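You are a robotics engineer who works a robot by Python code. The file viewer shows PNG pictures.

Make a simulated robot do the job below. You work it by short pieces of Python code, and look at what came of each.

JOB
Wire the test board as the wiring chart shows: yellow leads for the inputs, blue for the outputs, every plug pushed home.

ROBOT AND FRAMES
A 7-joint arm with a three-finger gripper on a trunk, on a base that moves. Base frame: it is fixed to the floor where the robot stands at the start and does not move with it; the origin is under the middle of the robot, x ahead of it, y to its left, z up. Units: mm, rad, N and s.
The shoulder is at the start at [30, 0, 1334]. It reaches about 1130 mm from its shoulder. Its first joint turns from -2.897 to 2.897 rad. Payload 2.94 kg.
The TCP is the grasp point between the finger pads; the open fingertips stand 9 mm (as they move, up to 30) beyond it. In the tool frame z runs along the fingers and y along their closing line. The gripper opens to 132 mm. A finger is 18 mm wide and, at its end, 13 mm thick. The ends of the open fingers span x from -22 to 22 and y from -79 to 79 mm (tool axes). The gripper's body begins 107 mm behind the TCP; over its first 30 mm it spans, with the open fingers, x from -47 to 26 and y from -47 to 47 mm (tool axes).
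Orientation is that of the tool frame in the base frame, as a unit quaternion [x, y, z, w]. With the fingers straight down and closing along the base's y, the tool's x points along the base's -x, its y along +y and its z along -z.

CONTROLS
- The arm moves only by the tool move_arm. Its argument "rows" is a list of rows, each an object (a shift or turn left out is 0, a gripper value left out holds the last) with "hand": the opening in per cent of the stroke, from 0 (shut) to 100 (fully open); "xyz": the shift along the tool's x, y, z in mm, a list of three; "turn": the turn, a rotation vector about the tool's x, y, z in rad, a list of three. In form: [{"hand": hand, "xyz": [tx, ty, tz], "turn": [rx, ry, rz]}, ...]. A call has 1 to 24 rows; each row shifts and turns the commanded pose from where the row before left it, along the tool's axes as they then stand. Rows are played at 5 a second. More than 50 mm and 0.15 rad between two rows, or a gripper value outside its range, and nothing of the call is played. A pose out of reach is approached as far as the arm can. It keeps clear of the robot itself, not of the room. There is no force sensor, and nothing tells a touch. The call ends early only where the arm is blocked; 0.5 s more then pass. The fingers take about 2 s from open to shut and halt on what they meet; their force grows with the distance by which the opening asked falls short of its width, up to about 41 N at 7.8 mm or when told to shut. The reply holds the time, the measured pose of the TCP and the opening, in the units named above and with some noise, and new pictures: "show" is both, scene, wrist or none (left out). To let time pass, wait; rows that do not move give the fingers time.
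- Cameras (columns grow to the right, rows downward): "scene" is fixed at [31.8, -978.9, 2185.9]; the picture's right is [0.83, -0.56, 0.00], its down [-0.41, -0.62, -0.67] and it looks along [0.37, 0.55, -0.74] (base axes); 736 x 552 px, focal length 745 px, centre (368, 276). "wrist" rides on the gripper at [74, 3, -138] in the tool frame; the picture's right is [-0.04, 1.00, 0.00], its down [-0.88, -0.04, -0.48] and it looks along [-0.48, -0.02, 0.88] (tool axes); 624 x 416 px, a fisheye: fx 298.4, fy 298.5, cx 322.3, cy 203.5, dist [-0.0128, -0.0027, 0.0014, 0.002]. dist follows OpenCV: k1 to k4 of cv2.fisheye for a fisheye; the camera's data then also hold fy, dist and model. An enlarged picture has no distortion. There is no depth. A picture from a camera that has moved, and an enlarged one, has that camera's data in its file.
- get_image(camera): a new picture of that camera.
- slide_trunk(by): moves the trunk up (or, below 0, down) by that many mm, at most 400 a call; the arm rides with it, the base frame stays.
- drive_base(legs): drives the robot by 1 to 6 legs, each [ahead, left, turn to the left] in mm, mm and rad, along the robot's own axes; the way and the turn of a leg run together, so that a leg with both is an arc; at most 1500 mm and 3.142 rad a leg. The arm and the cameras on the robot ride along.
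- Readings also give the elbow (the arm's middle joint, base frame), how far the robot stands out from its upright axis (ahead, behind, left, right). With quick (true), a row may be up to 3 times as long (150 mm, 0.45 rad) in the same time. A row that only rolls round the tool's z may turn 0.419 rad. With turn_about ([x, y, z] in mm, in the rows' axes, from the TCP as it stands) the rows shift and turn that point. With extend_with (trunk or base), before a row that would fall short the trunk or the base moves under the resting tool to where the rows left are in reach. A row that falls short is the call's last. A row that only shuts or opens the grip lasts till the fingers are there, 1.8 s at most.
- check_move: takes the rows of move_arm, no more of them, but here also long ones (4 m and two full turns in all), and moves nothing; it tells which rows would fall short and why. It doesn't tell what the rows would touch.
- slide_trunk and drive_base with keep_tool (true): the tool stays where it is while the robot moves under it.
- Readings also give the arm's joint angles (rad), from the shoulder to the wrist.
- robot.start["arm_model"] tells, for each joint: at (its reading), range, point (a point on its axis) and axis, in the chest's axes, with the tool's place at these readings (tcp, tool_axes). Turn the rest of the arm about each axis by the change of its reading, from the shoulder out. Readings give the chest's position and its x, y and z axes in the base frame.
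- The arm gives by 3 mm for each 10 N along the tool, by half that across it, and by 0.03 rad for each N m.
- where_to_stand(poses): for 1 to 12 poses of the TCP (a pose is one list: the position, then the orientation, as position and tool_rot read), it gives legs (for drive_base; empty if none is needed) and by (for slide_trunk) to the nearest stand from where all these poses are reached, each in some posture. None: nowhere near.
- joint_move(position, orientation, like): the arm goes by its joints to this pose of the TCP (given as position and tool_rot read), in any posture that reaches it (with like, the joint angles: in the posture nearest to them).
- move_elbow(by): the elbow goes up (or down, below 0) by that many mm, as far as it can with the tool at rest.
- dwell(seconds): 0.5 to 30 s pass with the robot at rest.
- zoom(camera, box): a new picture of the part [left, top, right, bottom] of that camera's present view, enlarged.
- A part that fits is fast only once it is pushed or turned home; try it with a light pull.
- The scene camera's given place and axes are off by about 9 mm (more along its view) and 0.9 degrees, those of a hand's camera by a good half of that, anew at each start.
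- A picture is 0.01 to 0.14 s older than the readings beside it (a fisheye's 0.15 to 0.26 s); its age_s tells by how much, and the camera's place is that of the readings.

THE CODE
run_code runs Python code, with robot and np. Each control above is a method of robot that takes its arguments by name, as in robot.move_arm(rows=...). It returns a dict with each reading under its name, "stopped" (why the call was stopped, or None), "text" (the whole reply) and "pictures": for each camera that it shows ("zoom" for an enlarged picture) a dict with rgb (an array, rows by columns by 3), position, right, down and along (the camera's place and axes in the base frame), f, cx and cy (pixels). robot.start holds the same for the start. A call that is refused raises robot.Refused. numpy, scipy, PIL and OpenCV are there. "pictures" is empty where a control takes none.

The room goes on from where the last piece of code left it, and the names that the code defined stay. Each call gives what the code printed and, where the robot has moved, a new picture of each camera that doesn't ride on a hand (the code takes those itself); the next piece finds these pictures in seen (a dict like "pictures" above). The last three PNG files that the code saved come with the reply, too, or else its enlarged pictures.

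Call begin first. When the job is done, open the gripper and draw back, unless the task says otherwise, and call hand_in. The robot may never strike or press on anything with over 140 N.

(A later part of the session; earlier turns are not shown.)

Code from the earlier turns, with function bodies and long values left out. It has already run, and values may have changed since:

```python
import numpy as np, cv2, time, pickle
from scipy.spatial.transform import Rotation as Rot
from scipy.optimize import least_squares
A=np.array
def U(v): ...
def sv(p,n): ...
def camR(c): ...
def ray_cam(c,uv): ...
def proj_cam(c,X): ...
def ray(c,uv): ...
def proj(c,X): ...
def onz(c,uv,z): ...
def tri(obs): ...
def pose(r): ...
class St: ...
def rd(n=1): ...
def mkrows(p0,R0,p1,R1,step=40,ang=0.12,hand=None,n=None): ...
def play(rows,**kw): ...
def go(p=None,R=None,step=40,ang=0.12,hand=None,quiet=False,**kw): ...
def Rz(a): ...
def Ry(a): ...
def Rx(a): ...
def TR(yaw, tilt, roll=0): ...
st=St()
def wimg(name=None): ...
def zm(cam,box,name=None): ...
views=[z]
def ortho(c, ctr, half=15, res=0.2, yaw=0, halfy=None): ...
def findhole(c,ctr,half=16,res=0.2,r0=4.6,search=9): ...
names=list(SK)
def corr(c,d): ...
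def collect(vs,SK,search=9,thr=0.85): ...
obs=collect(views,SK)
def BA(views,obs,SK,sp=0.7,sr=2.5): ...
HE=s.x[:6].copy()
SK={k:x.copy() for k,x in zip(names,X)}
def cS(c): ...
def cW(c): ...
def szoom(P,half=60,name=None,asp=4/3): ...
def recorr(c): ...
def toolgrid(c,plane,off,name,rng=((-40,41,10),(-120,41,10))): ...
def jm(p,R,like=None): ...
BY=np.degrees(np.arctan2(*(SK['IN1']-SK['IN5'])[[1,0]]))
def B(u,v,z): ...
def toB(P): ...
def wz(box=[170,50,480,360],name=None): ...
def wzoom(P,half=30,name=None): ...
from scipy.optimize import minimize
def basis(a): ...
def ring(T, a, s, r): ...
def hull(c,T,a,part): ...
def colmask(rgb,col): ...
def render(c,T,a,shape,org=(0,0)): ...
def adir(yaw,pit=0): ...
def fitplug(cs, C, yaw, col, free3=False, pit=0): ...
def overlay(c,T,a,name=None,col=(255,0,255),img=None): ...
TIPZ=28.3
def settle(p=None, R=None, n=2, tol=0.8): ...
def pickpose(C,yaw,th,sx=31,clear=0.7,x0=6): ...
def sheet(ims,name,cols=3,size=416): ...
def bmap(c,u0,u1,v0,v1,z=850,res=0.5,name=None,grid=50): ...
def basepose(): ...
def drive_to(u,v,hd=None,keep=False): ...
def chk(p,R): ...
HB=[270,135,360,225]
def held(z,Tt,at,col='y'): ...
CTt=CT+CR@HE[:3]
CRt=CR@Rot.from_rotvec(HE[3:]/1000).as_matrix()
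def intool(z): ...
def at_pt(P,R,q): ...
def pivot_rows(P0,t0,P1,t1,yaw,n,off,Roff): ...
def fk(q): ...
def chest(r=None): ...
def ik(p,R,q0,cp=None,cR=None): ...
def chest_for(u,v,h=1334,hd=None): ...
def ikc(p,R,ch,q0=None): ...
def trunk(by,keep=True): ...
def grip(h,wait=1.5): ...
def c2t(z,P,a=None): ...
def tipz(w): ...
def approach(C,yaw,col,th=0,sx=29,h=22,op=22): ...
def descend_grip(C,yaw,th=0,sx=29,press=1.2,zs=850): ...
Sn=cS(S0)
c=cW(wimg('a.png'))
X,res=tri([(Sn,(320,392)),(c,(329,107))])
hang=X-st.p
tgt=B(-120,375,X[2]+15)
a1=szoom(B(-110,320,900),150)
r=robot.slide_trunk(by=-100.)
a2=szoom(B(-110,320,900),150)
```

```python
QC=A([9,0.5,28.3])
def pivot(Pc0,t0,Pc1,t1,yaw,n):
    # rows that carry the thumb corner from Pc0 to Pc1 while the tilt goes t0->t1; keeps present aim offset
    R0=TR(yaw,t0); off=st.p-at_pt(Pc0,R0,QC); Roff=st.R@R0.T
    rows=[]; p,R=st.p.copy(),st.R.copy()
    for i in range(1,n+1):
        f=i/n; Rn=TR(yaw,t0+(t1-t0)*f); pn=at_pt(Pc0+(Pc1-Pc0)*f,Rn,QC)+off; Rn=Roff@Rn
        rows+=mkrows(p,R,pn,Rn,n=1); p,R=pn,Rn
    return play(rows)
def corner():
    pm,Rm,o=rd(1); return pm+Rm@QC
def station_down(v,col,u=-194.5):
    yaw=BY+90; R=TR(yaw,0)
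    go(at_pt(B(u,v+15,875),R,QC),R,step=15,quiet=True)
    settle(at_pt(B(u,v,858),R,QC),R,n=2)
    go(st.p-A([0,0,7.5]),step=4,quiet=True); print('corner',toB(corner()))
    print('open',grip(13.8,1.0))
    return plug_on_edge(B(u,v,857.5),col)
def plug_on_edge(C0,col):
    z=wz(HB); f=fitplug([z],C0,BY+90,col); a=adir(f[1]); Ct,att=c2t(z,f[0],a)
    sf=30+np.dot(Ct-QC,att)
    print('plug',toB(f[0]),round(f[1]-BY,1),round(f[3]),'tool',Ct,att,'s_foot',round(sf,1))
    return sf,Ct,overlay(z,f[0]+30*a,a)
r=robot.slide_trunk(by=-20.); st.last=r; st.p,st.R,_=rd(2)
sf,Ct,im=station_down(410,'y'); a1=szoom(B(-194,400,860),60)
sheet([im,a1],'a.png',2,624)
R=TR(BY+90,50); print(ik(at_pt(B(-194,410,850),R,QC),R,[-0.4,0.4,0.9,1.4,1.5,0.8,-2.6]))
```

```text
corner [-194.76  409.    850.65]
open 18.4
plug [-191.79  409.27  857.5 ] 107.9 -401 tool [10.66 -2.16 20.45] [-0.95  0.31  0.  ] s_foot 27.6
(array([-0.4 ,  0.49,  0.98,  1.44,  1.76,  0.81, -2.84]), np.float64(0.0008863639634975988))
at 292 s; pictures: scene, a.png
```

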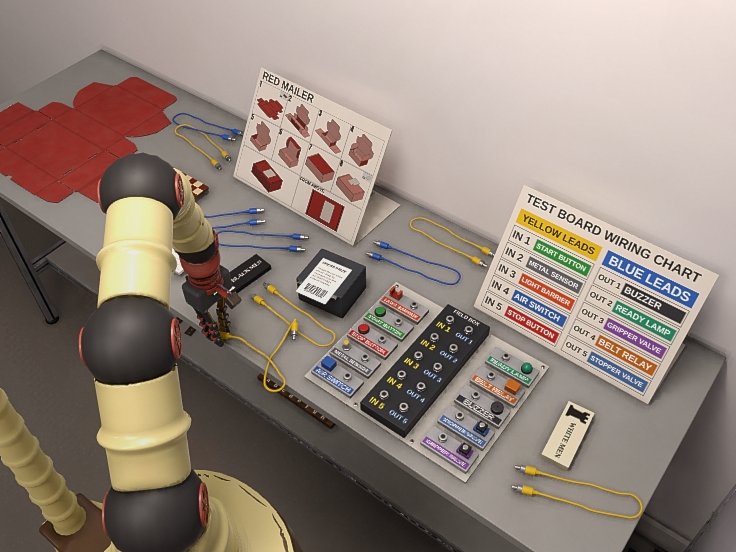

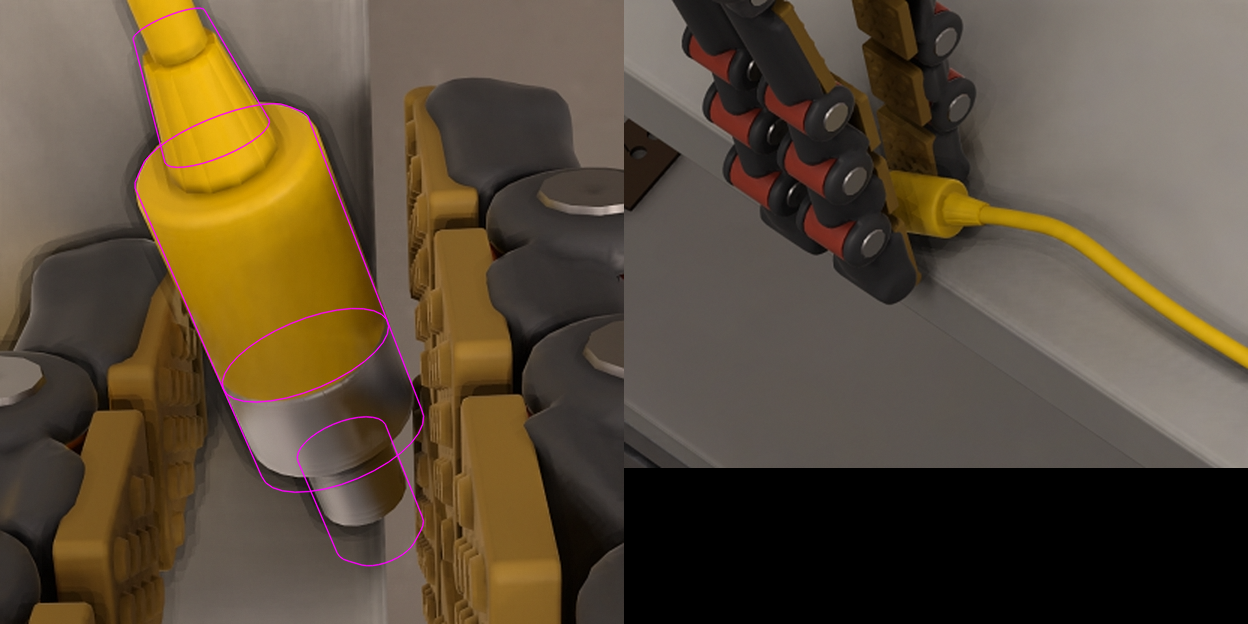

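```python
print(grip(10.8,1.5)); sf,Ct,im0=plug_on_edge(B(-194,409,857.5),'y')
Pc=B(-194.7,409,850.6)
pivot(Pc,0,Pc,25,BY+90,10); print(toB(corner()),st.last['opening'],st.last['joint angles']); sf,Ct,im1=plug_on_edge(B(-194,409,857.5),'y')
sheet([im0,im1],'a.png',2,624)
```

```text
15.7
plug [-192.78  408.41  857.5 ] 100.6 -398 tool [11.72 -0.67 21.28] [-0.98  0.18  0.  ] s_foot 27.1
[-193.03  409.29  850.06] 15.7 [-0.588, 0.311, 1.059, 1.314, 1.08, 0.415, -1.991]
plug [-192.09  403.36  857.5 ] 96.3 -395 tool [13.31 -0.51 17.7 ] [-0.9   0.11  0.42] s_foot 21.6
at 297 s; pictures: scene, a.png
```

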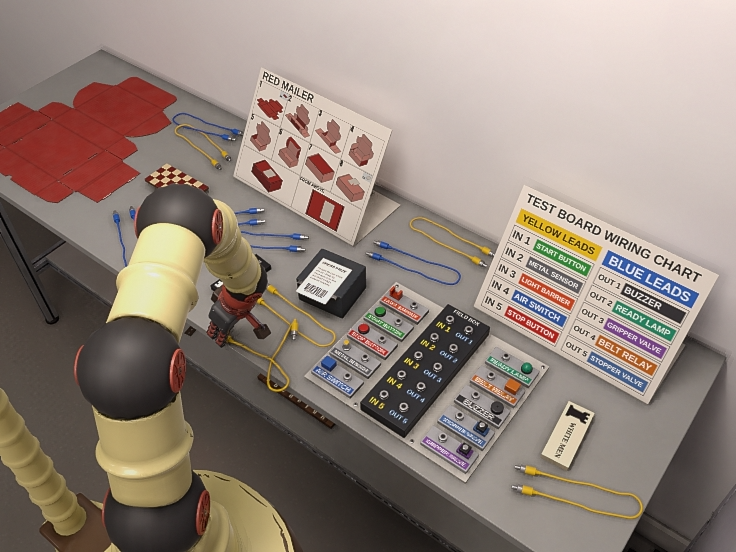

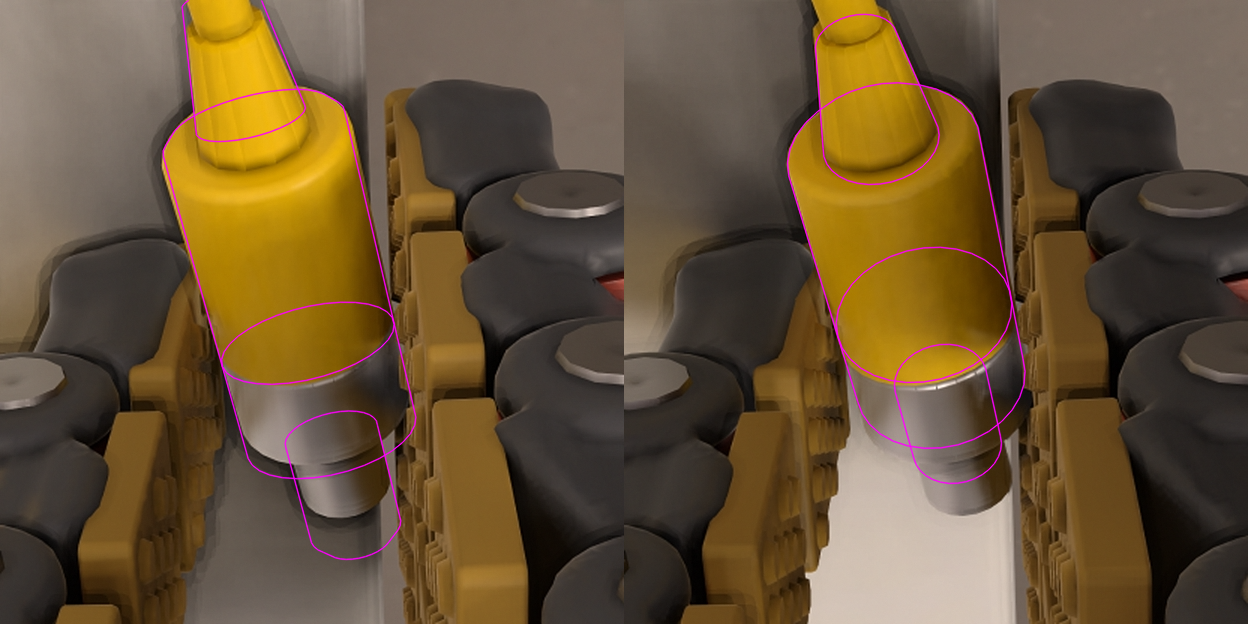

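```python
print(grip(14.4,1.0)); sf,Ct,im0=plug_on_edge(B(-194,405,857.5),'y')
Pc1=B(-195.7,409+(sf-29),850.6); print(toB(Pc1))
pivot(Pc,25,Pc1,48,BY+90,10); print(toB(corner()),st.last['opening'],st.last['joint angles']); sf,Ct,im1=plug_on_edge(B(-194,405,857.5),'y')
sheet([im0,im1,szoom(B(-194,400,860),60)],'a.png',3,560)
```

```text
19.3
plug [-189.37  404.64  857.5 ] 112.6 -348 tool [12.54 -3.39 18.33] [-0.84  0.38  0.39] s_foot 21.7
[-195.7   401.67  850.6 ]
[-195.18  401.04  850.48] 19.3 [-0.401, 0.192, 1.468, 1.072, 1.564, 0.759, -2.578]
plug [-190.19  413.56  857.5 ] 138.2 -293 tool [-2.66 -2.97 33.11] [-0.44  0.75  0.5 ] s_foot 35.0
at 303 s; pictures: scene, a.png
```

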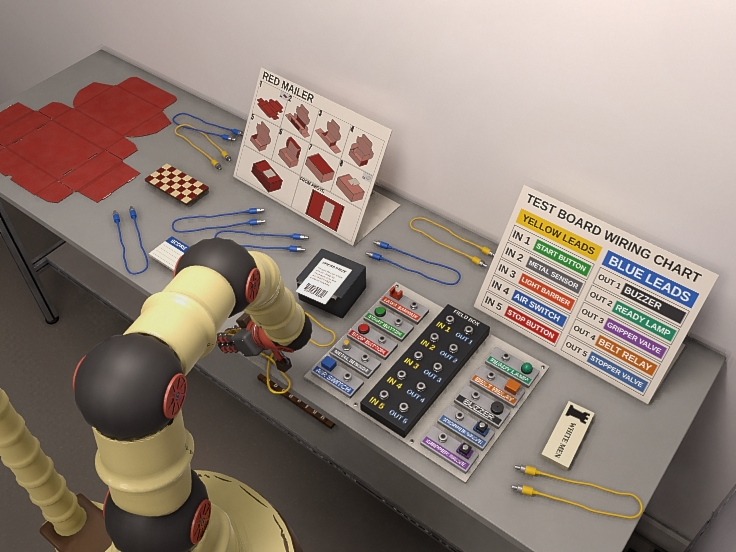

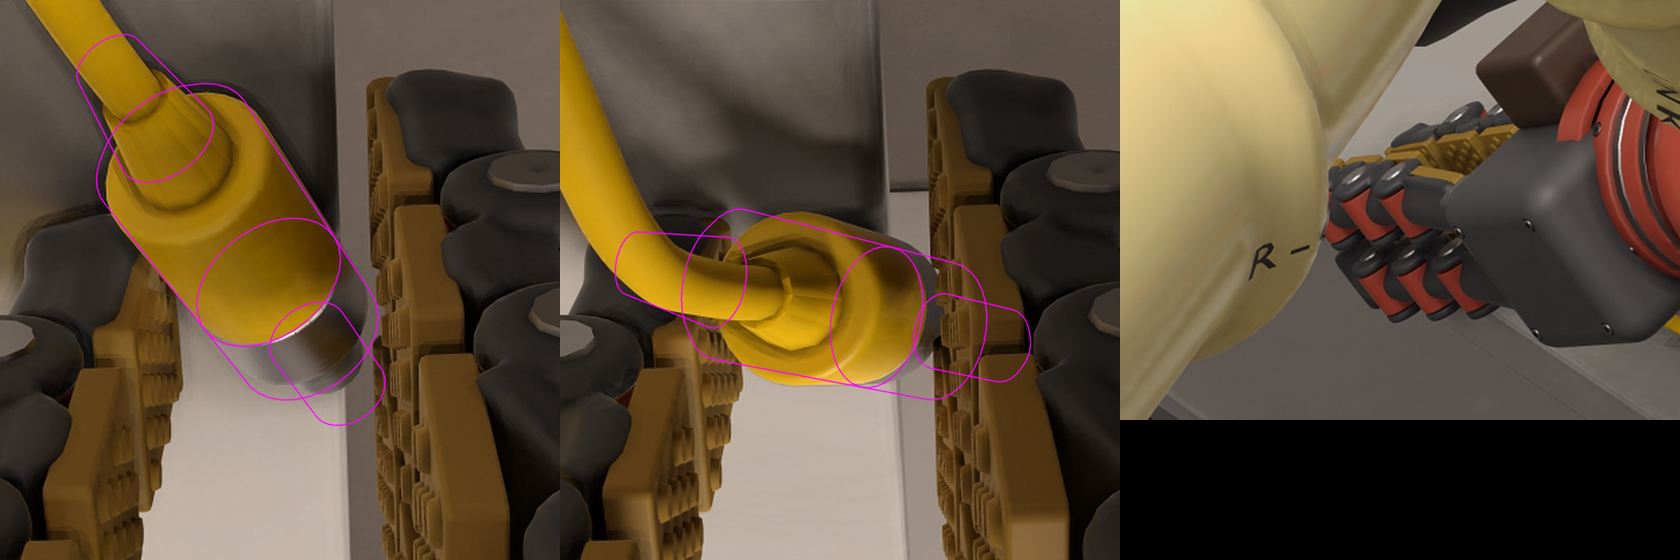

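```python
print(grip(0,2.0)); i0=wz(HB)
go(st.p+A([0,0,8]),step=4,quiet=True); print(rd(2)[2]); i1=wz(HB)
sheet([i0,i1],'a.png',2,624)
```

```text
14.3
go [327.95  30.9  884.92] err [-1.25 -2.6  -1.32] rot err mrad [-3. -5.  3.] open 14.3 q [-0.401, 0.171, 1.464, 1.087, 1.557, 0.759, -2.567]
14.3
at 308 s; pictures: scene, a.png
```

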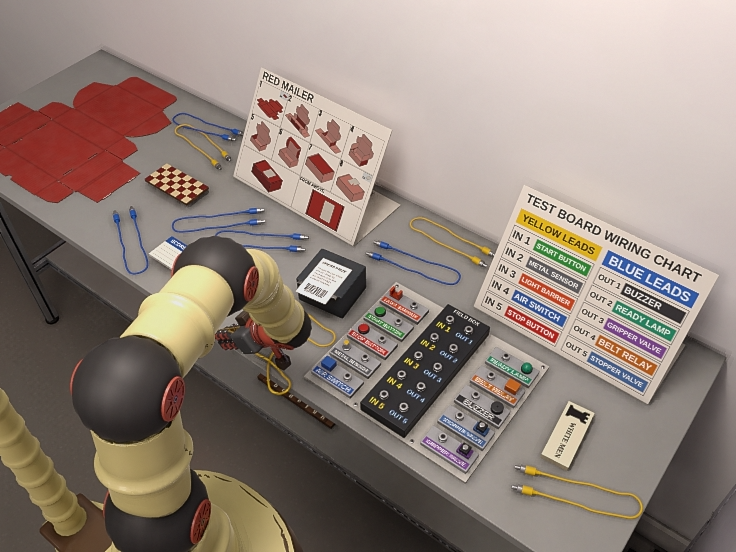

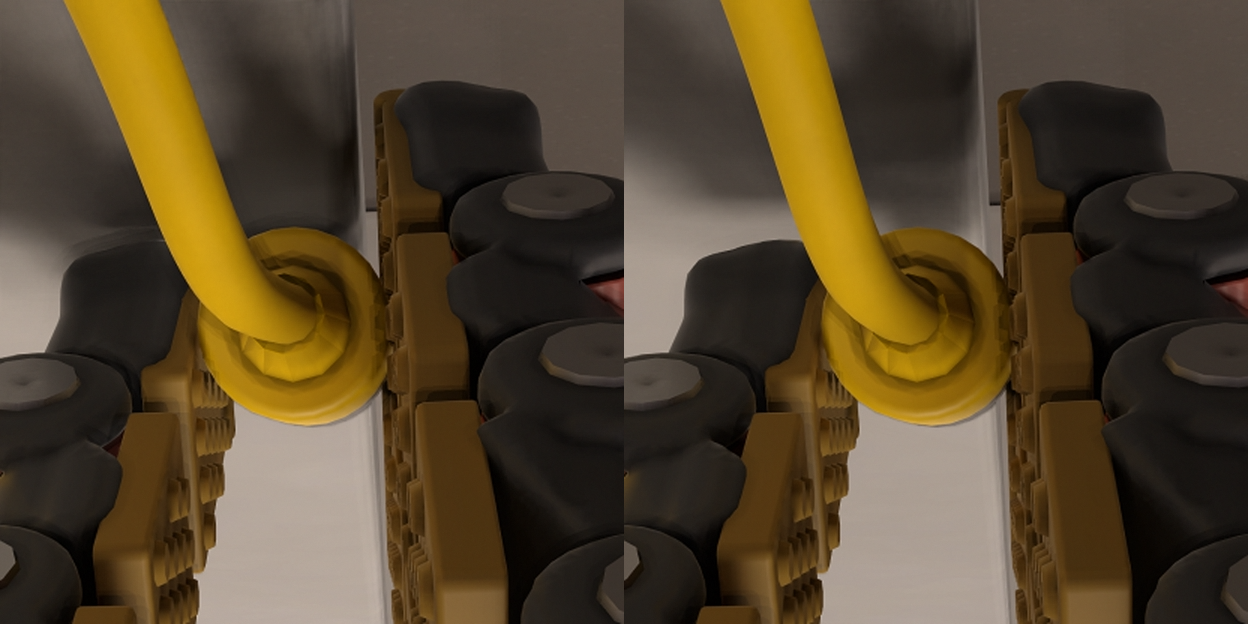

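```python
zt=intool(i1); print(zt['f'])
d=ray(zt,(296,326))[0]; Prear=CTt+d*15*zt['f']/196; print(Prear,d)
at=U([-0.5,0.0,0.866]); Tt=Prear+at*39
def plugR(yaw,at):
    # tool orientation with heading yaw that makes the held axis vertical
    R=TR(yaw,-np.degrees(np.arctan2(-at[0],at[2]))); w=R@at
    v=np.cross(w,[0,0,-1.]); return Rot.from_rotvec(v/max(np.linalg.norm(v),1e-9)*np.arcsin(min(1,np.linalg.norm(v)))).as_matrix()@R
go(st.p+A([0,0,70]),step=15,quiet=True)
go(B(-130,280,1020),TR(BY+90,5),step=15,ang=0.08)
R=plugR(BY+90,at); go(at_pt(SK['IN3']+A([0,0,45]),R,Tt),R,step=15,ang=0.08); rd(2)
i2=wz(HB); a1=szoom(SK['IN3']+A([0,0,55]),50); c=wimg(); a2=szoom(B(-60,150,900),160)
pm,Rm=pose(st.last)
sheet([overlay(intool(i2),Tt,at),overlay(a1,pm+Rm@Tt,Rm@at),c,a2],'a.png',2,700)
```

```text
2012.5
[9.96 0.94 6.56] [-0.41 -0.04  0.91]
go [ 422.88  -51.68 1020.  ] err [ 0.02 -0.62 -0.2 ] rot err mrad [-4. -3.  6.] open 14.3 q [-0.473, 0.185, 0.812, 1.44, 0.119, 0.667, -1.203]
go [ 624.23 -241.92  982.63] err [ 1.37 -0.78 -0.63] rot err mrad [ 1. -1. -2.] open 14.3 q [-0.26, 0.508, 0.721, 1.168, -0.621, 0.979, -0.901]
at 318 s; pictures: scene, a.png
```

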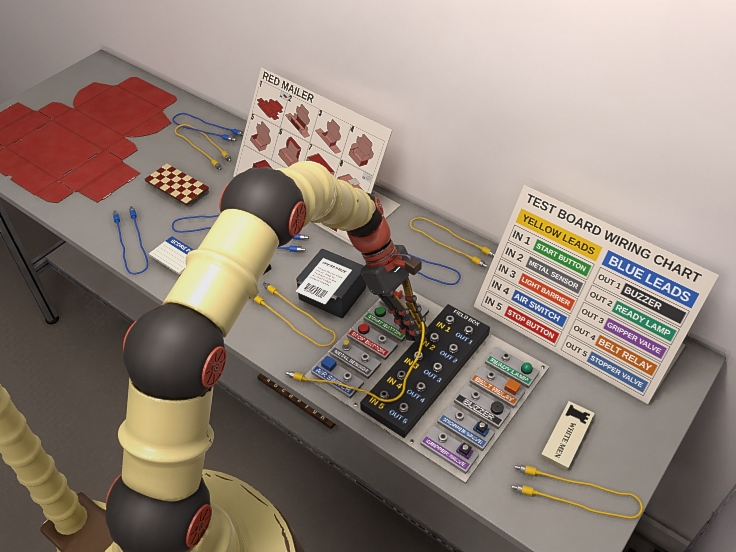

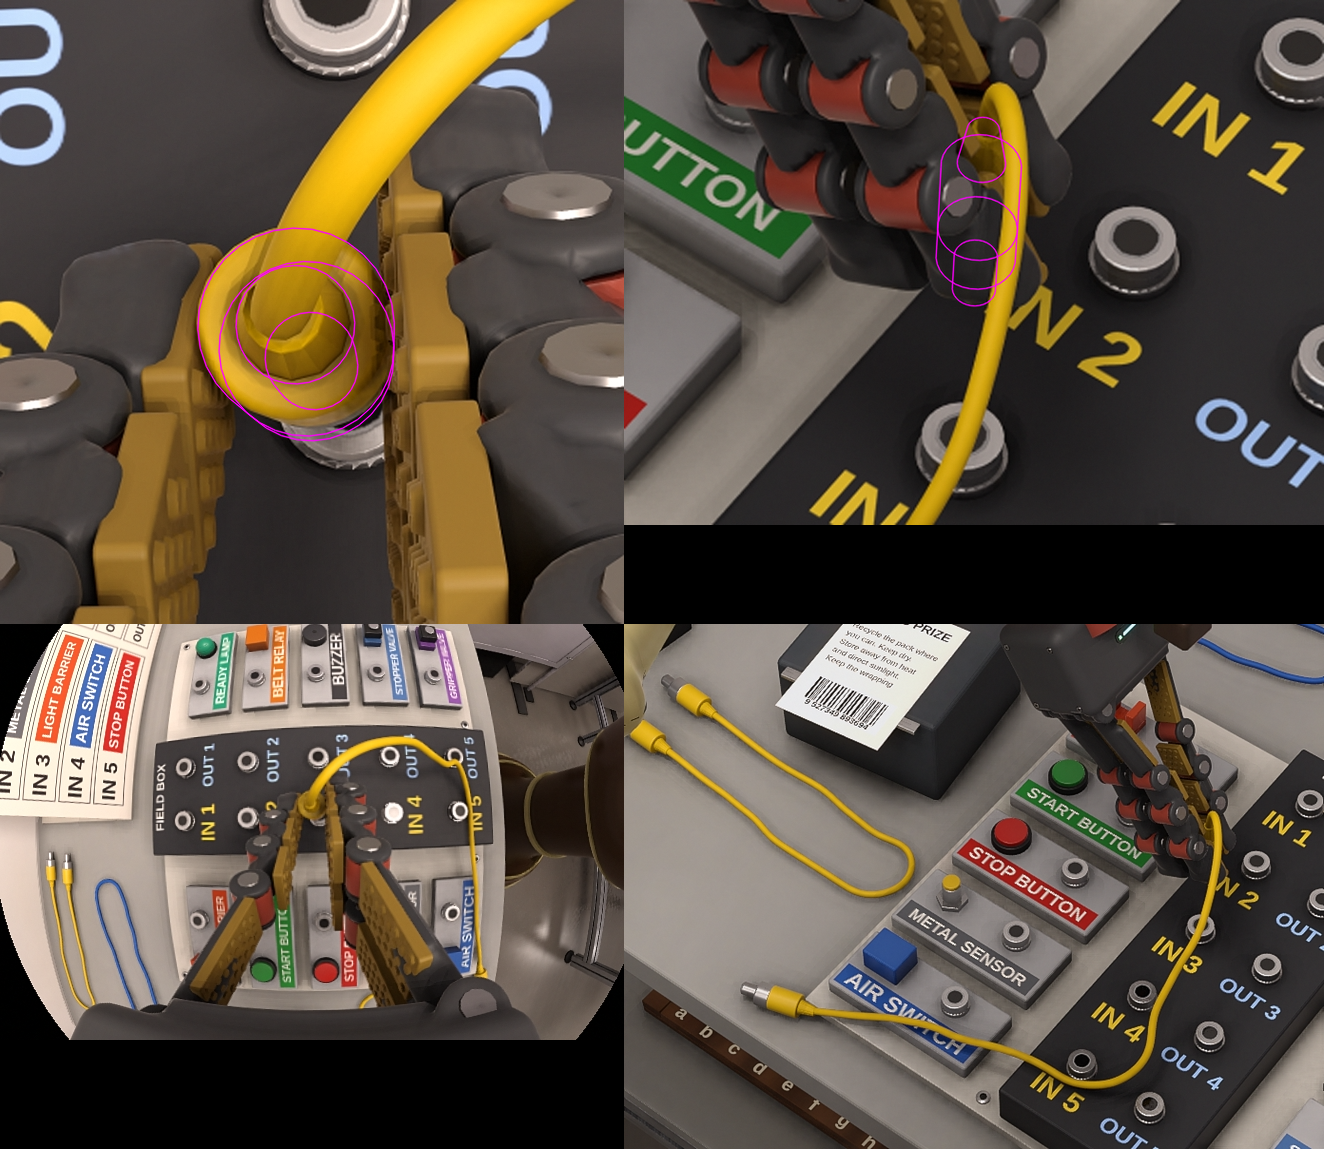

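```python
def crop(c,box,k=3):
    x0,y0,x1,y1=box; c2=dict(c); c2['rgb']=cv2.resize(c['rgb'][y0:y1,x0:x1],None,fx=k,fy=k,interpolation=cv2.INTER_CUBIC)
    c2['f']=c['f']*k; c2['cx']=(c['cx']-x0)*k; c2['cy']=(c['cy']-y0)*k; return c2
def circles(c,T,a,spec=((50,3.0),(40,4.5),(39.3,7.5),(20,7.5),(11,7.5),(1.5,4.1)),cols=((255,0,0),(0,255,0),(255,0,255),(0,128,255),(0,255,255),(255,255,255))):
    im=c['rgb'].copy()
    for (s_,r_),col in zip(spec,cols):
        ph=np.linspace(0,2*np.pi,48,endpoint=False); e1,e2=basis(a)
        uv=proj(c,T-a*s_+r_*(np.cos(ph)[:,None]*e1+np.sin(ph)[:,None]*e2))-0.5
        for p in uv: cv2.circle(im,tuple(np.round(p*16).astype(int)),16,col,-1,cv2.LINE_AA,4)
    return im
k1=crop(intool(i1),(180,210,410,450)); k2=crop(intool(i2),(180,210,410,450))
sheet([circles(k1,Tt,at),k2],'a.png',2,800)
```

```text
at 318 s; pictures: a.png
```

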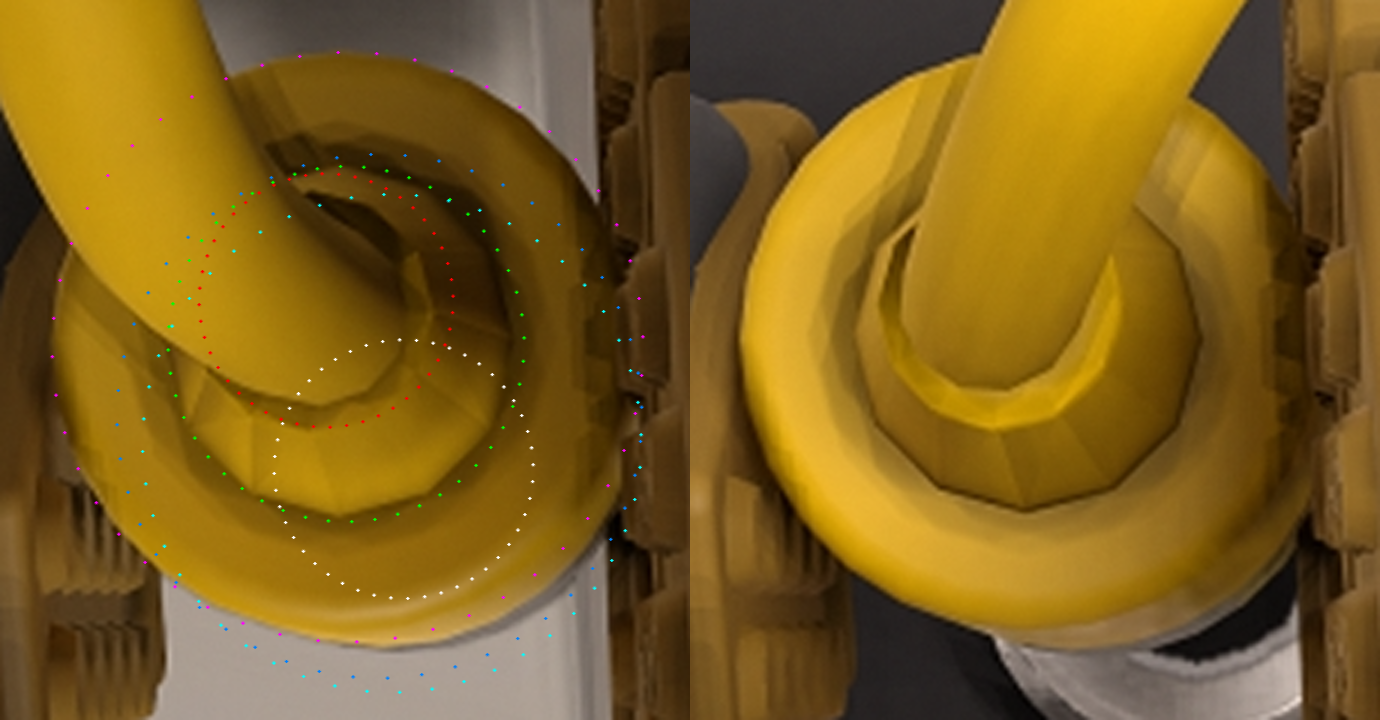

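```python
lib9=r'''
from scipy.ndimage import map_coordinates
_p2=np.linspace(0,2*np.pi,60,endpoint=False)
def inhull(h,uv):
    e=np.roll(h,-1,0)-h; cr=e[None,:,0]*(uv[:,None,1]-h[None,:,1])-e[None,:,1]*(uv[:,None,0]-h[None,:,0])
    return (cr>0).all(1)|(cr<0).all(1)
def edges(c,T,a):
    cam=c['position']; Rc=camR(c); e1=U(np.cross(a,[0,1.,0.01])); e2=np.cross(a,e1)
    n=np.cos(_p2)[:,None]*e1+np.sin(_p2)[:,None]*e2; t=np.cross(a,n)
    P=[];D=[];W=[];G=[]
    def add(p,d,w,g): P.append(p);D.append(d);W.append(w*np.ones(len(p)));G.append(np.full(len(p),g))
    def circ(s,r): 
        p=T-a*s+r*n; v=cam-p; v/=np.linalg.norm(v,axis=1)[:,None]; return p,v
    sg=lambda x:np.clip(x/0.01+0.5,0,1)
    p,v=circ(50,2.95); add(p,t,0.5,0)
    p,v=circ(40,4.42); add(p,t,0.6*sg(((n-0.15*a)*v).sum(1)),0)
    p,v=circ(39.1,7.48); add(p,t,1.0*sg(-(n*v).sum(1)),1)
    p,v=circ(20,7.48); add(p,t,1.0*sg((n*v).sum(1)),1)
    p,v=circ(11.2,7.48); add(p,t,0.8*sg((n*v).sum(1)),1)
    p,v=circ(1.2,3.8); add(p,t,0.5*sg((n*v).sum(1)),2)
    w=cam-T; ax=w@a; wl=w-ax*a; L=np.linalg.norm(wl); wl/=L; b=np.cross(a,wl); sn=L/np.linalg.norm(w)
    for r,s0,s1,g,wt in ((7.48,11.5,39,1,1.0),(4.05,2,11,2,0.7)):
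        if L>r:
            for sgn in (1,-1):
                m=wl*(r/L)+sgn*b*np.sqrt(1-(r/L)**2); ss=np.linspace(s0,s1,12)
                add(T-a*ss[:,None]+r*m,np.tile(a,(12,1)),wt*(s1-s0)*sn/12/0.785,g)
    P=np.concatenate(P);D=np.concatenate(D);W=np.concatenate(W);G=np.concatenate(G)
    pr=lambda X:proj_cam(c,(X-cam)@Rc)-0.5
    uv=pr(P); d=pr(P+0.1*D)-uv; d/=np.linalg.norm(d,axis=1)[:,None]+1e-9
    hb=cv2.convexHull(pr(np.concatenate([T-a*40+4.4*n[::3],T-a*50+3*n[::3]])).astype(np.float32))[:,0]
    hc=cv2.convexHull(pr(np.concatenate([T-a*39+7.5*n[::3],T-a*11+7.5*n[::3]])).astype(np.float32))[:,0]
    k=G==1; W[k]*=~inhull(hb,uv[k]); k=G==2; W[k]*=~inhull(hc,uv[k])
    return uv,np.stack([-d[:,1],d[:,0]],1),W
def grads(rgb,sig):
    f=np.log(rgb.astype(np.float32)+25); f=cv2.GaussianBlur(f,(0,0),sig)
    gx=cv2.Sobel(f,-1,1,0)/8*sig; gy=cv2.Sobel(f,-1,0,1)/8*sig
    return (gx*gx).sum(2),(gx*gy).sum(2),(gy*gy).sum(2)
def tdir(th,ps):
    th,ps=np.radians([th,ps]); return A([-np.cos(th)*np.cos(ps),np.sin(ps),np.sin(th)*np.cos(ps)])
def fithand(z,starts,verbose=False):
    # starts: list of (rear point s=40 in tool frame, theta, psi)
    c=intool(z); Gs={s:grads(c['rgb'],s) for s in (5,2.5,1.2)}
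    def un(x):
        a=tdir(x[3]*3,x[4]*3); Pr=x[0]*A([0.91,0,0.41])+x[1]*A([0,1.,0])+x[2]*5*A([-0.41,0,0.91]); return Pr+40*a,a,Pr
    def f(x,s):
        T,a,_=un(x); uv,n,W=edges(c,T,a); co=[uv[:,1],uv[:,0]]
        xx,xy,yy=[map_coordinates(g,co,order=1) for g in Gs[s]]
        gn=(xx*n[:,0]**2+2*xy*n[:,0]*n[:,1]+yy*n[:,1]**2).clip(0); gt=(xx+yy-gn).clip(0)
        g=(np.sqrt(gn)-np.sqrt(gt)).clip(0)
        return -float((W*(np.tanh(g/0.15)-0.15)).sum())+0.5*(x[1]-0.6)**2+0.02*(x[4]*3-1)**2
    out=[]
    for Pr,th,ps in starts:
        x=A([Pr@A([0.91,0,0.41]),Pr[1],Pr@A([-0.41,0,0.91])/5,th/3,ps/3])
        for s,sz in ((5,1.0),(2.5,0.4),(1.2,0.15)):
            r=minimize(f,x,args=(s,),method='Nelder-Mead',options=dict(initial_simplex=np.vstack([x,x+sz*np.eye(5)]),xatol=0.02,fatol=0.05,maxfev=250)); x=r.x
        out.append((r.fun,x))
        if verbose: print('   ',round(r.fun,1),un(x)[2],round(x[3]*3,1),round(x[4]*3,1),'tip',un(x)[0])
    out.sort(key=lambda o:o[0]); x=out[0][1]; T,a,Pr=un(x)
    sc=(T-A([-22,T[1],TIPZ]))@a
    print('in hand: score %.1f rear'%out[0][0],Pr,'theta %.1f psi %.1f'%(x[3]*3,x[4]*3),'tip',T,'s_corner %.1f'%sc)
    return T,a
def showfit(z,T,a,k=2,half=150):
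    c=intool(z); m=proj(c,T-a*30)[0].astype(int); x0,y0=max(0,m[0]-half),max(0,m[1]-half)
    c=crop(c,(x0,y0,x0+2*half,y0+2*half),k); im=c['rgb'].copy(); uv,n,W=edges(c,T,a)
    for p,w in zip(uv,W):
        if w>0.05: cv2.circle(im,tuple(int(v) for v in np.round(p*16)),20,(255,0,255),-1,cv2.LINE_AA,4)
    return im
'''
open('lib9.py','w').write(lib9); exec(lib9)
t=time.time()
S_=[(A([8.5,0.8,10.]),th,1) for th in (55,61,66)]
T1,a1_=fithand(i1,S_,True); T2,a2_=fithand(i2,S_,True); print(time.time()-t)
sheet([showfit(i1,T1,a1_),showfit(i2,T2,a2_)],'a.png',2,800)
```

```text
-57.4 [8.7  0.56 9.89] 61.7 1.2 tip [-10.28   1.42  45.09]
    -57.4 [8.78 0.57 9.77] 61.7 1.2 tip [-10.2    1.42  44.97]
    -40.0 [8.63 1.02 8.72] 69.7 -2.1 tip [-5.26 -0.44 46.2 ]
in hand: score -57.4 rear [8.78 0.57 9.77] theta 61.7 psi 1.2 tip [-10.2    1.42  44.97] s_corner 9.1
    -69.9 [9.24 0.6  8.85] 61.6 1.4 tip [-9.81  1.57 44.01]
    -70.1 [9.13 0.58 9.09] 61.5 1.4 tip [-9.93  1.56 44.24]
    -70.0 [9.1  0.58 9.17] 61.5 1.4 tip [-9.98  1.56 44.31]
in hand: score -70.1 rear [9.13 0.58 9.09] theta 61.5 psi 1.4 tip [-9.93  1.56 44.24] s_corner 8.3
5.040194749832153
at 318 s; pictures: a.png
```

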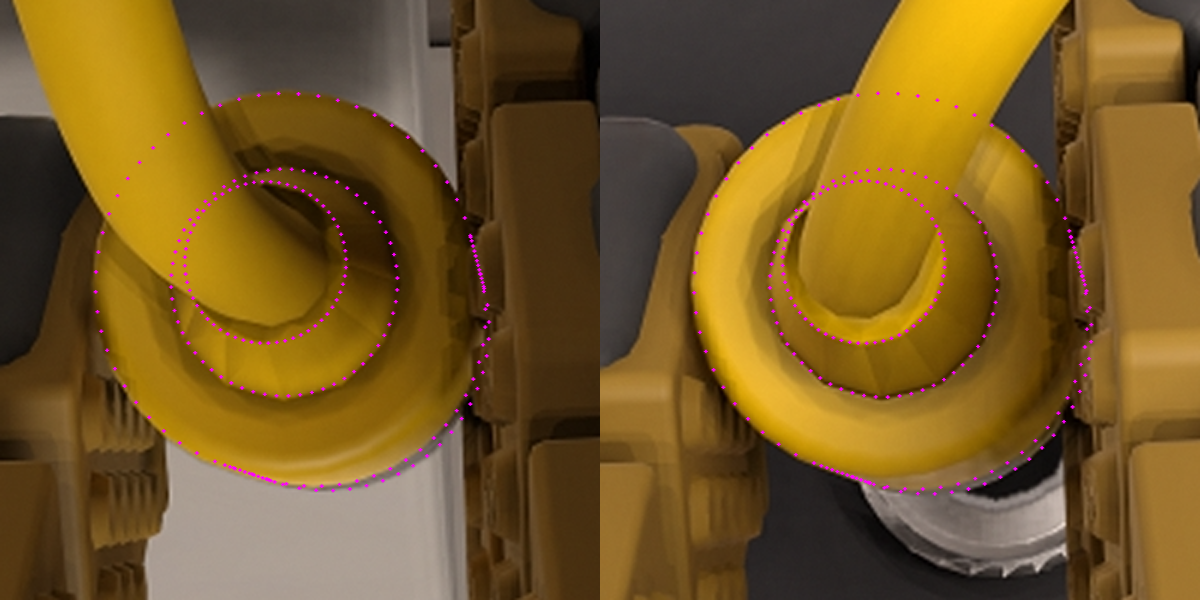

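```python
sB=BA(views,obs,SK,0.6,0.9); Dv=sB.x[66:].reshape(-1,6); print(np.abs(sB.x[6:66].reshape(20,3)-A([SK[k] for k in names])).max(), sB.x[:6]-HE)
CV=[corr(v,sB.x[:6]+d) for v,d in zip(views,Dv)]
def gray(im): return im.astype(np.float32).mean(2)
def ncc(a,b): a=a-a.mean(); b=b-b.mean(); return (a*b).sum()/np.sqrt((a*a).sum()*(b*b).sum()+1e-9)
for nm,(u,v),zs_,pr in [('box',(-20,0),np.arange(884,896,0.5),(0,4)),('devR',(38,-125),np.arange(866,878,0.5),(1,5)),('devL',(38,130),np.arange(866,878,0.5),(2,3))]:
    sc=[ncc(gray(ortho(CV[pr[0]],B(u,v,z_),25,0.3,BY,7)[0]),gray(ortho(CV[pr[1]],B(u,v,z_),25,0.3,BY,7)[0])) for z_ in zs_]
    print(nm,zs_[np.argmax(sc)],max(sc))
sheet([bmap(CV[0],-170,170,-200,200,z=872,res=0.6),bmap(CV[2],-170,170,-200,200,z=872,res=0.6)],'a.png',2,700)
```

```text
2.129900065028778e-05 [ 0. -0.  0. -0. -0.  0.]
box 888.5 0.99165267
devR 870.5 0.98547065
devL 871.0 0.9868226
at 318 s; pictures: a.png
```

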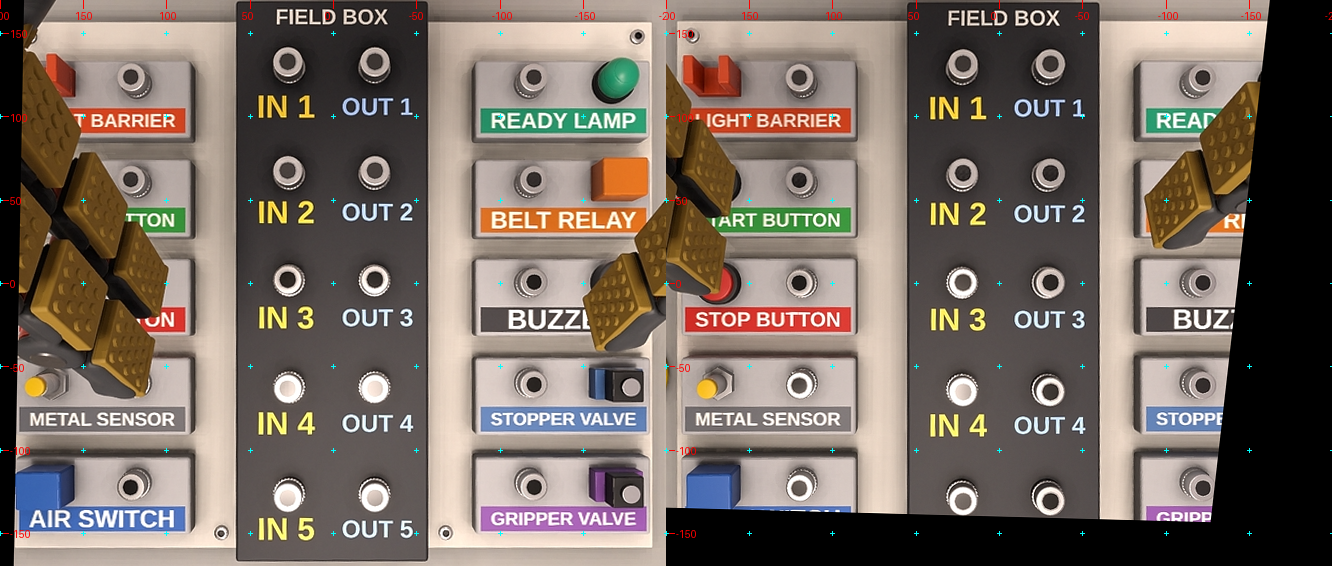

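```python
lib10=r'''
def locate(z,verbose=True,srch=5):
    c=z; n0=0
    for it,sr in enumerate((srch,1.5)):
        Xs=[];Us=[]
        for P,T in PATCH:
            uv=proj(c,P)[0]
            if (P-c['position'])@c['along']<30 or not(20<uv[0]<c['rgb'].shape[1]-20 and 20<uv[1]<c['rgb'].shape[0]-20): continue
            im,X=ortho(c,P,13.5+sr,0.3,BY,8.4+sr); g=gray(im)
            m=cv2.matchTemplate(g,T,cv2.TM_CCOEFF_NORMED); _,mx,_,(j,i)=cv2.minMaxLoc(m)
            if mx<0.8 or i in(0,m.shape[0]-1) or j in(0,m.shape[1]-1): continue
            di=0.5*(m[i-1,j]-m[i+1,j])/(m[i-1,j]-2*m[i,j]+m[i+1,j]); dj=0.5*(m[i,j-1]-m[i,j+1])/(m[i,j-1]-2*m[i,j]+m[i,j+1])
            du=-(i+di-(m.shape[0]-1)/2)*0.3; dv=-(j+dj-(m.shape[1]-1)/2)*0.3
            Xs.append(P); Us.append(proj(c,P+Rz(BY)@A([du,dv,0]))[0])
        if len(Xs)<2: 
            print('locate: too few labels',len(Xs)); return z
        Xs=A(Xs);Us=A(Us)
        s=least_squares(lambda d:np.concatenate([((proj(corr(z,d),Xs)-Us)/0.25).ravel(),d/A([1.2,1.2,1.2,3,3,3])]),np.zeros(6),loss='soft_l1'); c=corr(z,s.x)
    if verbose: print('locate n',len(Xs),'res px %.2f'%(np.median(np.abs(s.fun[:-6]))*0.25),'d',s.x)
    return c
def toolpose(c):
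    R=camR(c)@CRt.T; return c['position']-R@CTt,R
WB=[172,40,472,340]
def where(verbose=False):
    c=locate(wz(WB),verbose); st.c=c; return toolpose(c)
'''
open('lib10.py','w').write(lib10); exec(lib10)
PATCH=[]
for row in (120,60,0,-60,-120):
    for v,z_ in [(28,888.5),(-26,888.5),(104,871),(135,871),(166,871),(-104,870.5),(-135,870.5),(-166,870.5)]:
        P=B(row-22,v,z_); gs=[gray(ortho(c_,P,13.5,0.3,BY,8.4)[0]) for c_ in CV]
        N=A([[ncc(a,b) for b in gs] for a in gs]); good=(N>0.85).sum(1)
        cand=[i for i in range(9) if good[i]>=2 and gs[i].std()>15 and gs[i].min()>5]
        if not cand: print('none',row,v); continue
        i=min(cand,key=lambda i:-good[i]*0.3+np.linalg.norm(CV[i]['position']-P)/100/abs(U(CV[i]['position']-P)[2]))
        PATCH.append((P,gs[i]))
print(len(PATCH))
sheet([np.repeat(T.clip(0,255).astype(np.uint8)[...,None],3,2) for P,T in PATCH],'b.png',8,120)
Tt,at=(T1+2*T2)/3,U(a1_+2*a2_)
def servo(Ptip,R,n=4,tol=0.35,verbose=True):
    for i in range(n+1):
        rd(1); p,Rm=where(); e=Ptip-(p+Rm@st.Tt); er=Rot.from_matrix(R@Rm.T).as_rotvec()
        if verbose: print('  tip err (B)',-e@Rz(BY),'rot',np.round(er*1000))
        if (np.linalg.norm(e[:2])<tol and abs(e[2])<1.0 and np.linalg.norm(er)<0.012) or i==n: break
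        Rn=(Rot.from_rotvec(er).as_matrix() if np.linalg.norm(er)>0.006 else np.eye(3))@st.R
        go(st.p+st.R@st.Tt+e-Rn@st.Tt,Rn,quiet=True)
    return e
st.Tt,st.at=Tt,at
R=plugR(BY+90,at); go(at_pt(SK['IN3']+A([0,0,12]),R,Tt),R,step=10); rd(1); where(True)
servo(SK['IN3']+A([0,0,4]),R)
i3=wz(HB); T3,a3=fithand(i3,[(Tt-40*at,61.5,1.3)])
sheet([st.c,showfit(i3,T3,a3)],'a.png',2,624)
```

```text
40
go [ 623.66 -241.64  953.84] err [ 0.14 -0.56  0.46] rot err mrad [3. 1. 4.] open 14.3 q [-0.253, 0.524, 0.747, 1.169, -0.634, 0.906, -0.871]
locate n 11 res px 0.03 d [ 0.06 -0.96 -1.07 -1.29 -1.85 -0.91]
  tip err (B) [2.21 0.65 8.5 ] rot [-3.  1. -3.]
  tip err (B) [ 0.17 -0.57  0.61] rot [-2.  1. -3.]
  tip err (B) [0.19 0.69 0.68] rot [-2.  1. -3.]
  tip err (B) [-0.26 -0.78 -0.03] rot [-3.  1. -3.]
  tip err (B) [-0.15 -0.77 -0.06] rot [-2.  1. -3.]
in hand: score -71.9 rear [9.34 0.58 8.57] theta 61.5 psi 1.3 tip [-9.76  1.46 43.7 ] s_corner 7.7
at 324 s; pictures: scene, b.png, a.png
```

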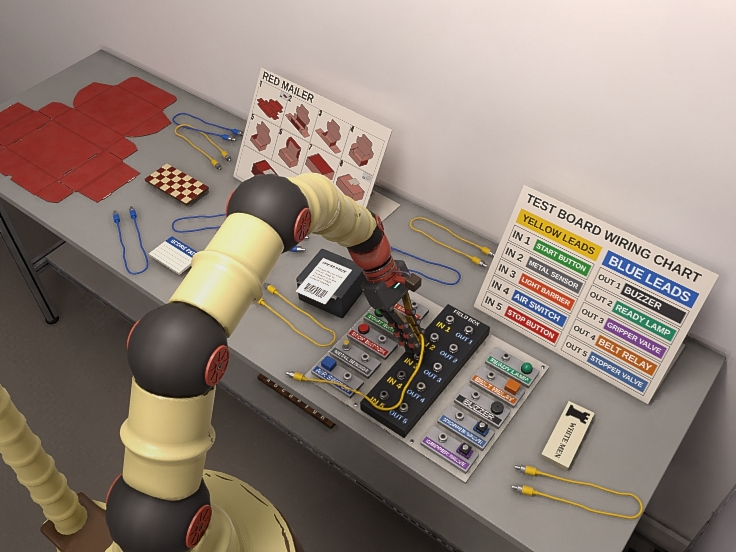

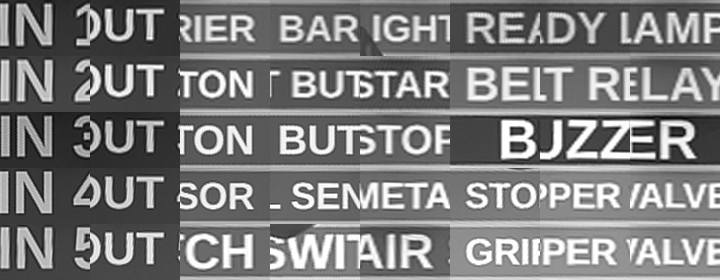

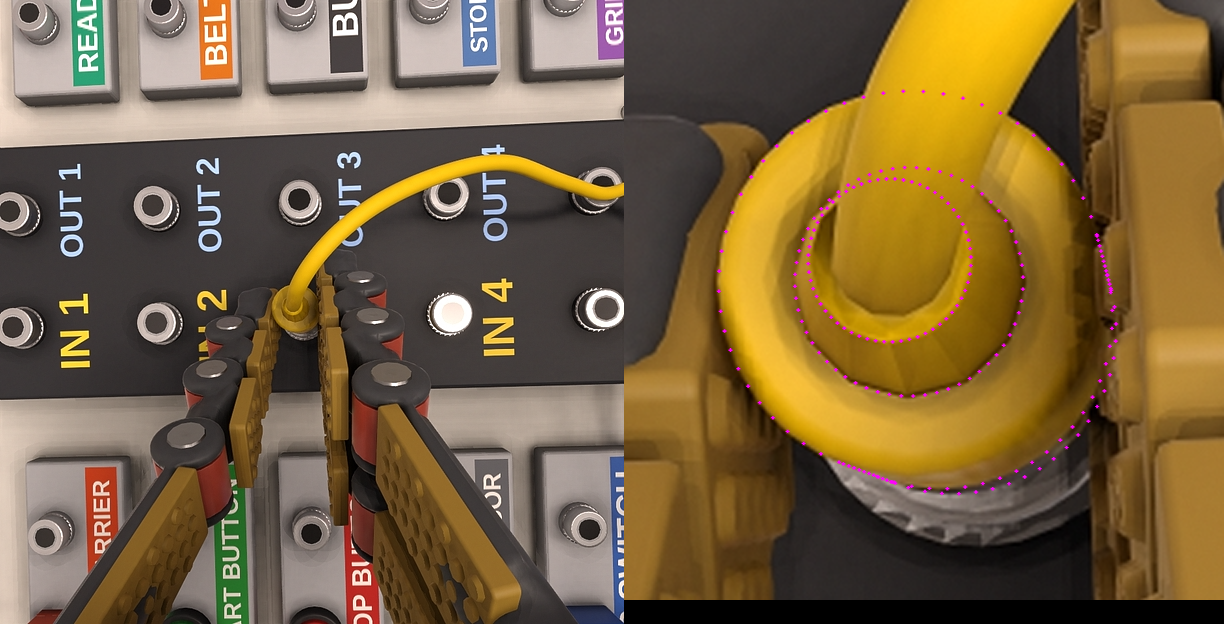

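```python
def tipnow(sock):
    rd(1); p,Rm=where(); return (p+Rm@st.Tt-SK[sock])@Rz(BY)
go(st.p+Rz(BY)@A([0,0.4,0]),quiet=True); e=tipnow('IN3'); print(e); z0=st.p[2]-e[2]
for dz in (1,-2,-5,-8,-11):
    go([st.p[0],st.p[1],z0+dz],quiet=True); e=tipnow('IN3'); print(dz,e,st.last['opening'])
    if e[2]-dz>4: break
i3=wz(HB); T3,a3=fithand(i3,[(Tt-40*at,61.5,1.3)])
sheet([showfit(i3,T3,a3),szoom(SK['IN3']+A([0,0,10]),40)],'a.png',2,624)
```

```text
[-0.38  0.44  3.12]
1 [-0.59  0.45  0.92] 14.3
-2 [-0.32  0.85 -1.68] 14.3
-5 [-0.05  0.44 -4.35] 14.3
-8 [-0.04  0.41 -6.21] 14.3
go [ 621.33 -241.98  929.97] err [1.77 0.38 2.93] rot err mrad [-1. -5.  4.] open 14.3 q [-0.255, 0.557, 0.757, 1.155, -0.649, 0.885, -0.846]
-11 [-0.05  0.36 -8.2 ] 14.3
in hand: score -67.6 rear [8.77 0.59 9.07] theta 63.8 psi 0.3 tip [-8.87  0.82 44.97] s_corner 9.2
at 330 s; pictures: scene, a.png
```

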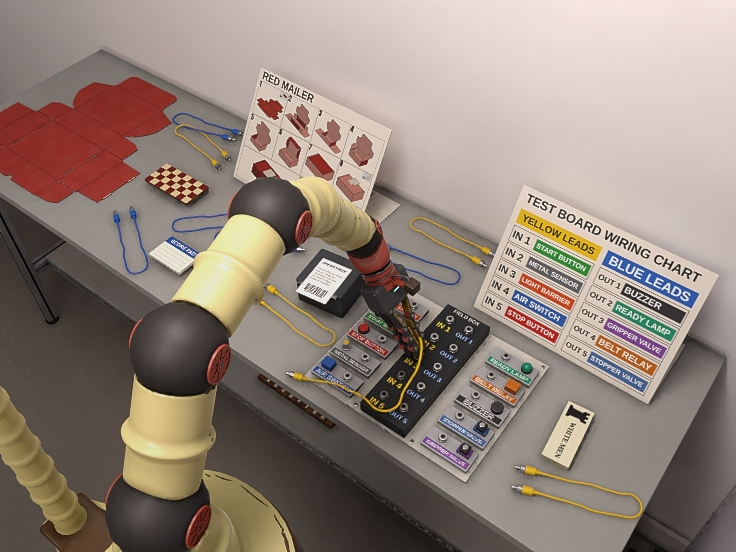

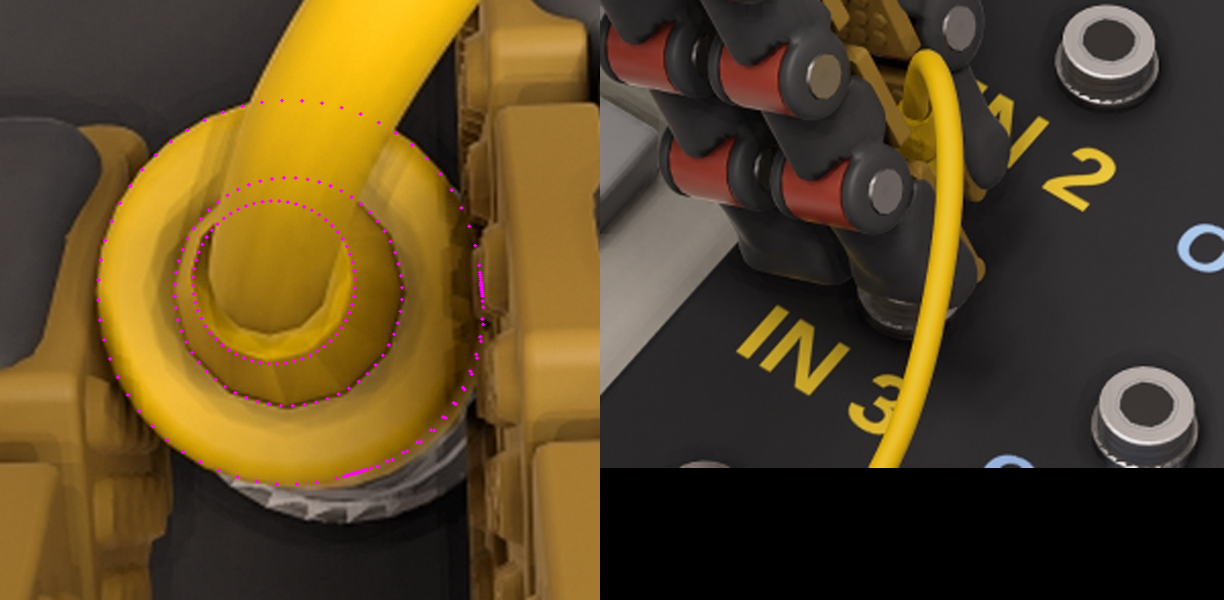

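```python
for dz in (-13,-15,-17,-19):
    go([st.p[0],st.p[1],z0+dz],quiet=True); e=tipnow('IN3'); p_,R_=toolpose(st.c)
    i3=wz(HB); T3,a3=fithand(i3,[(T3-40*a3,63.5,0.5)]); print(dz,e,st.last['opening'],'fit tip',(p_+R_@T3-SK['IN3'])@Rz(BY),(R_@a3)@Rz(BY))
sheet([showfit(i3,T3,a3),szoom(SK['IN3']+A([0,0,10]),40)],'a.png',2,624)
```

```text
go [ 621.33 -241.98  927.97] err [-0.03  0.18  4.53] rot err mrad [-1. -2.  3.] open 14.3 q [-0.257, 0.562, 0.756, 1.152, -0.651, 0.887, -0.845]
in hand: score -70.4 rear [8.87 0.62 8.78] theta 62.8 psi 0.8 tip [-9.39  1.15 44.37] s_corner 8.5
-13 [-0.03  0.35 -9.27] 14.3 fit tip [ 0.32 -0.15 -8.86] [ 0.01 -0.03 -1.  ]
go [ 621.33 -241.98  925.97] err [0.27 0.48 6.33] rot err mrad [-4. -2.  3.] open 14.3 q [-0.257, 0.565, 0.756, 1.15, -0.653, 0.888, -0.843]
in hand: score -70.8 rear [8.84 0.61 8.85] theta 62.8 psi 0.8 tip [-9.44  1.15 44.42] s_corner 8.6
-15 [-0.04  0.33 -9.97] 14.3 fit tip [ 0.32 -0.15 -9.63] [ 0.01 -0.03 -1.  ]
go [ 621.33 -241.98  923.97] err [ 0.87 -0.42  4.83] rot err mrad [-4. -2.  3.] open 14.3 q [-0.257, 0.571, 0.756, 1.147, -0.653, 0.887, -0.841]
in hand: score -71.2 rear [8.96 0.62 8.53] theta 62.3 psi 0.9 tip [-9.63  1.24 43.95] s_corner 8.1
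-17 [  0.     0.29 -13.01] 14.3 fit tip [  0.26   0.21 -12.35] [ 0.01 -0.02 -1.  ]
go [ 621.33 -241.98  921.97] err [ 2.17 -0.42  6.43] rot err mrad [-2. -3.  3.] open 14.3 q [-0.257, 0.572, 0.757, 1.147, -0.654, 0.885, -0.838]
in hand: score -69.2 rear [8.87 0.58 8.84] theta 64.0 psi 0.3 tip [-8.68  0.76 44.78] s_corner 9.0
-19 [  0.02   0.24 -14.11] 14.3 fit tip [  0.77  -1.08 -13.7 ] [ 0.02 -0.05 -1.  ]
at 334 s; pictures: scene, a.png
```

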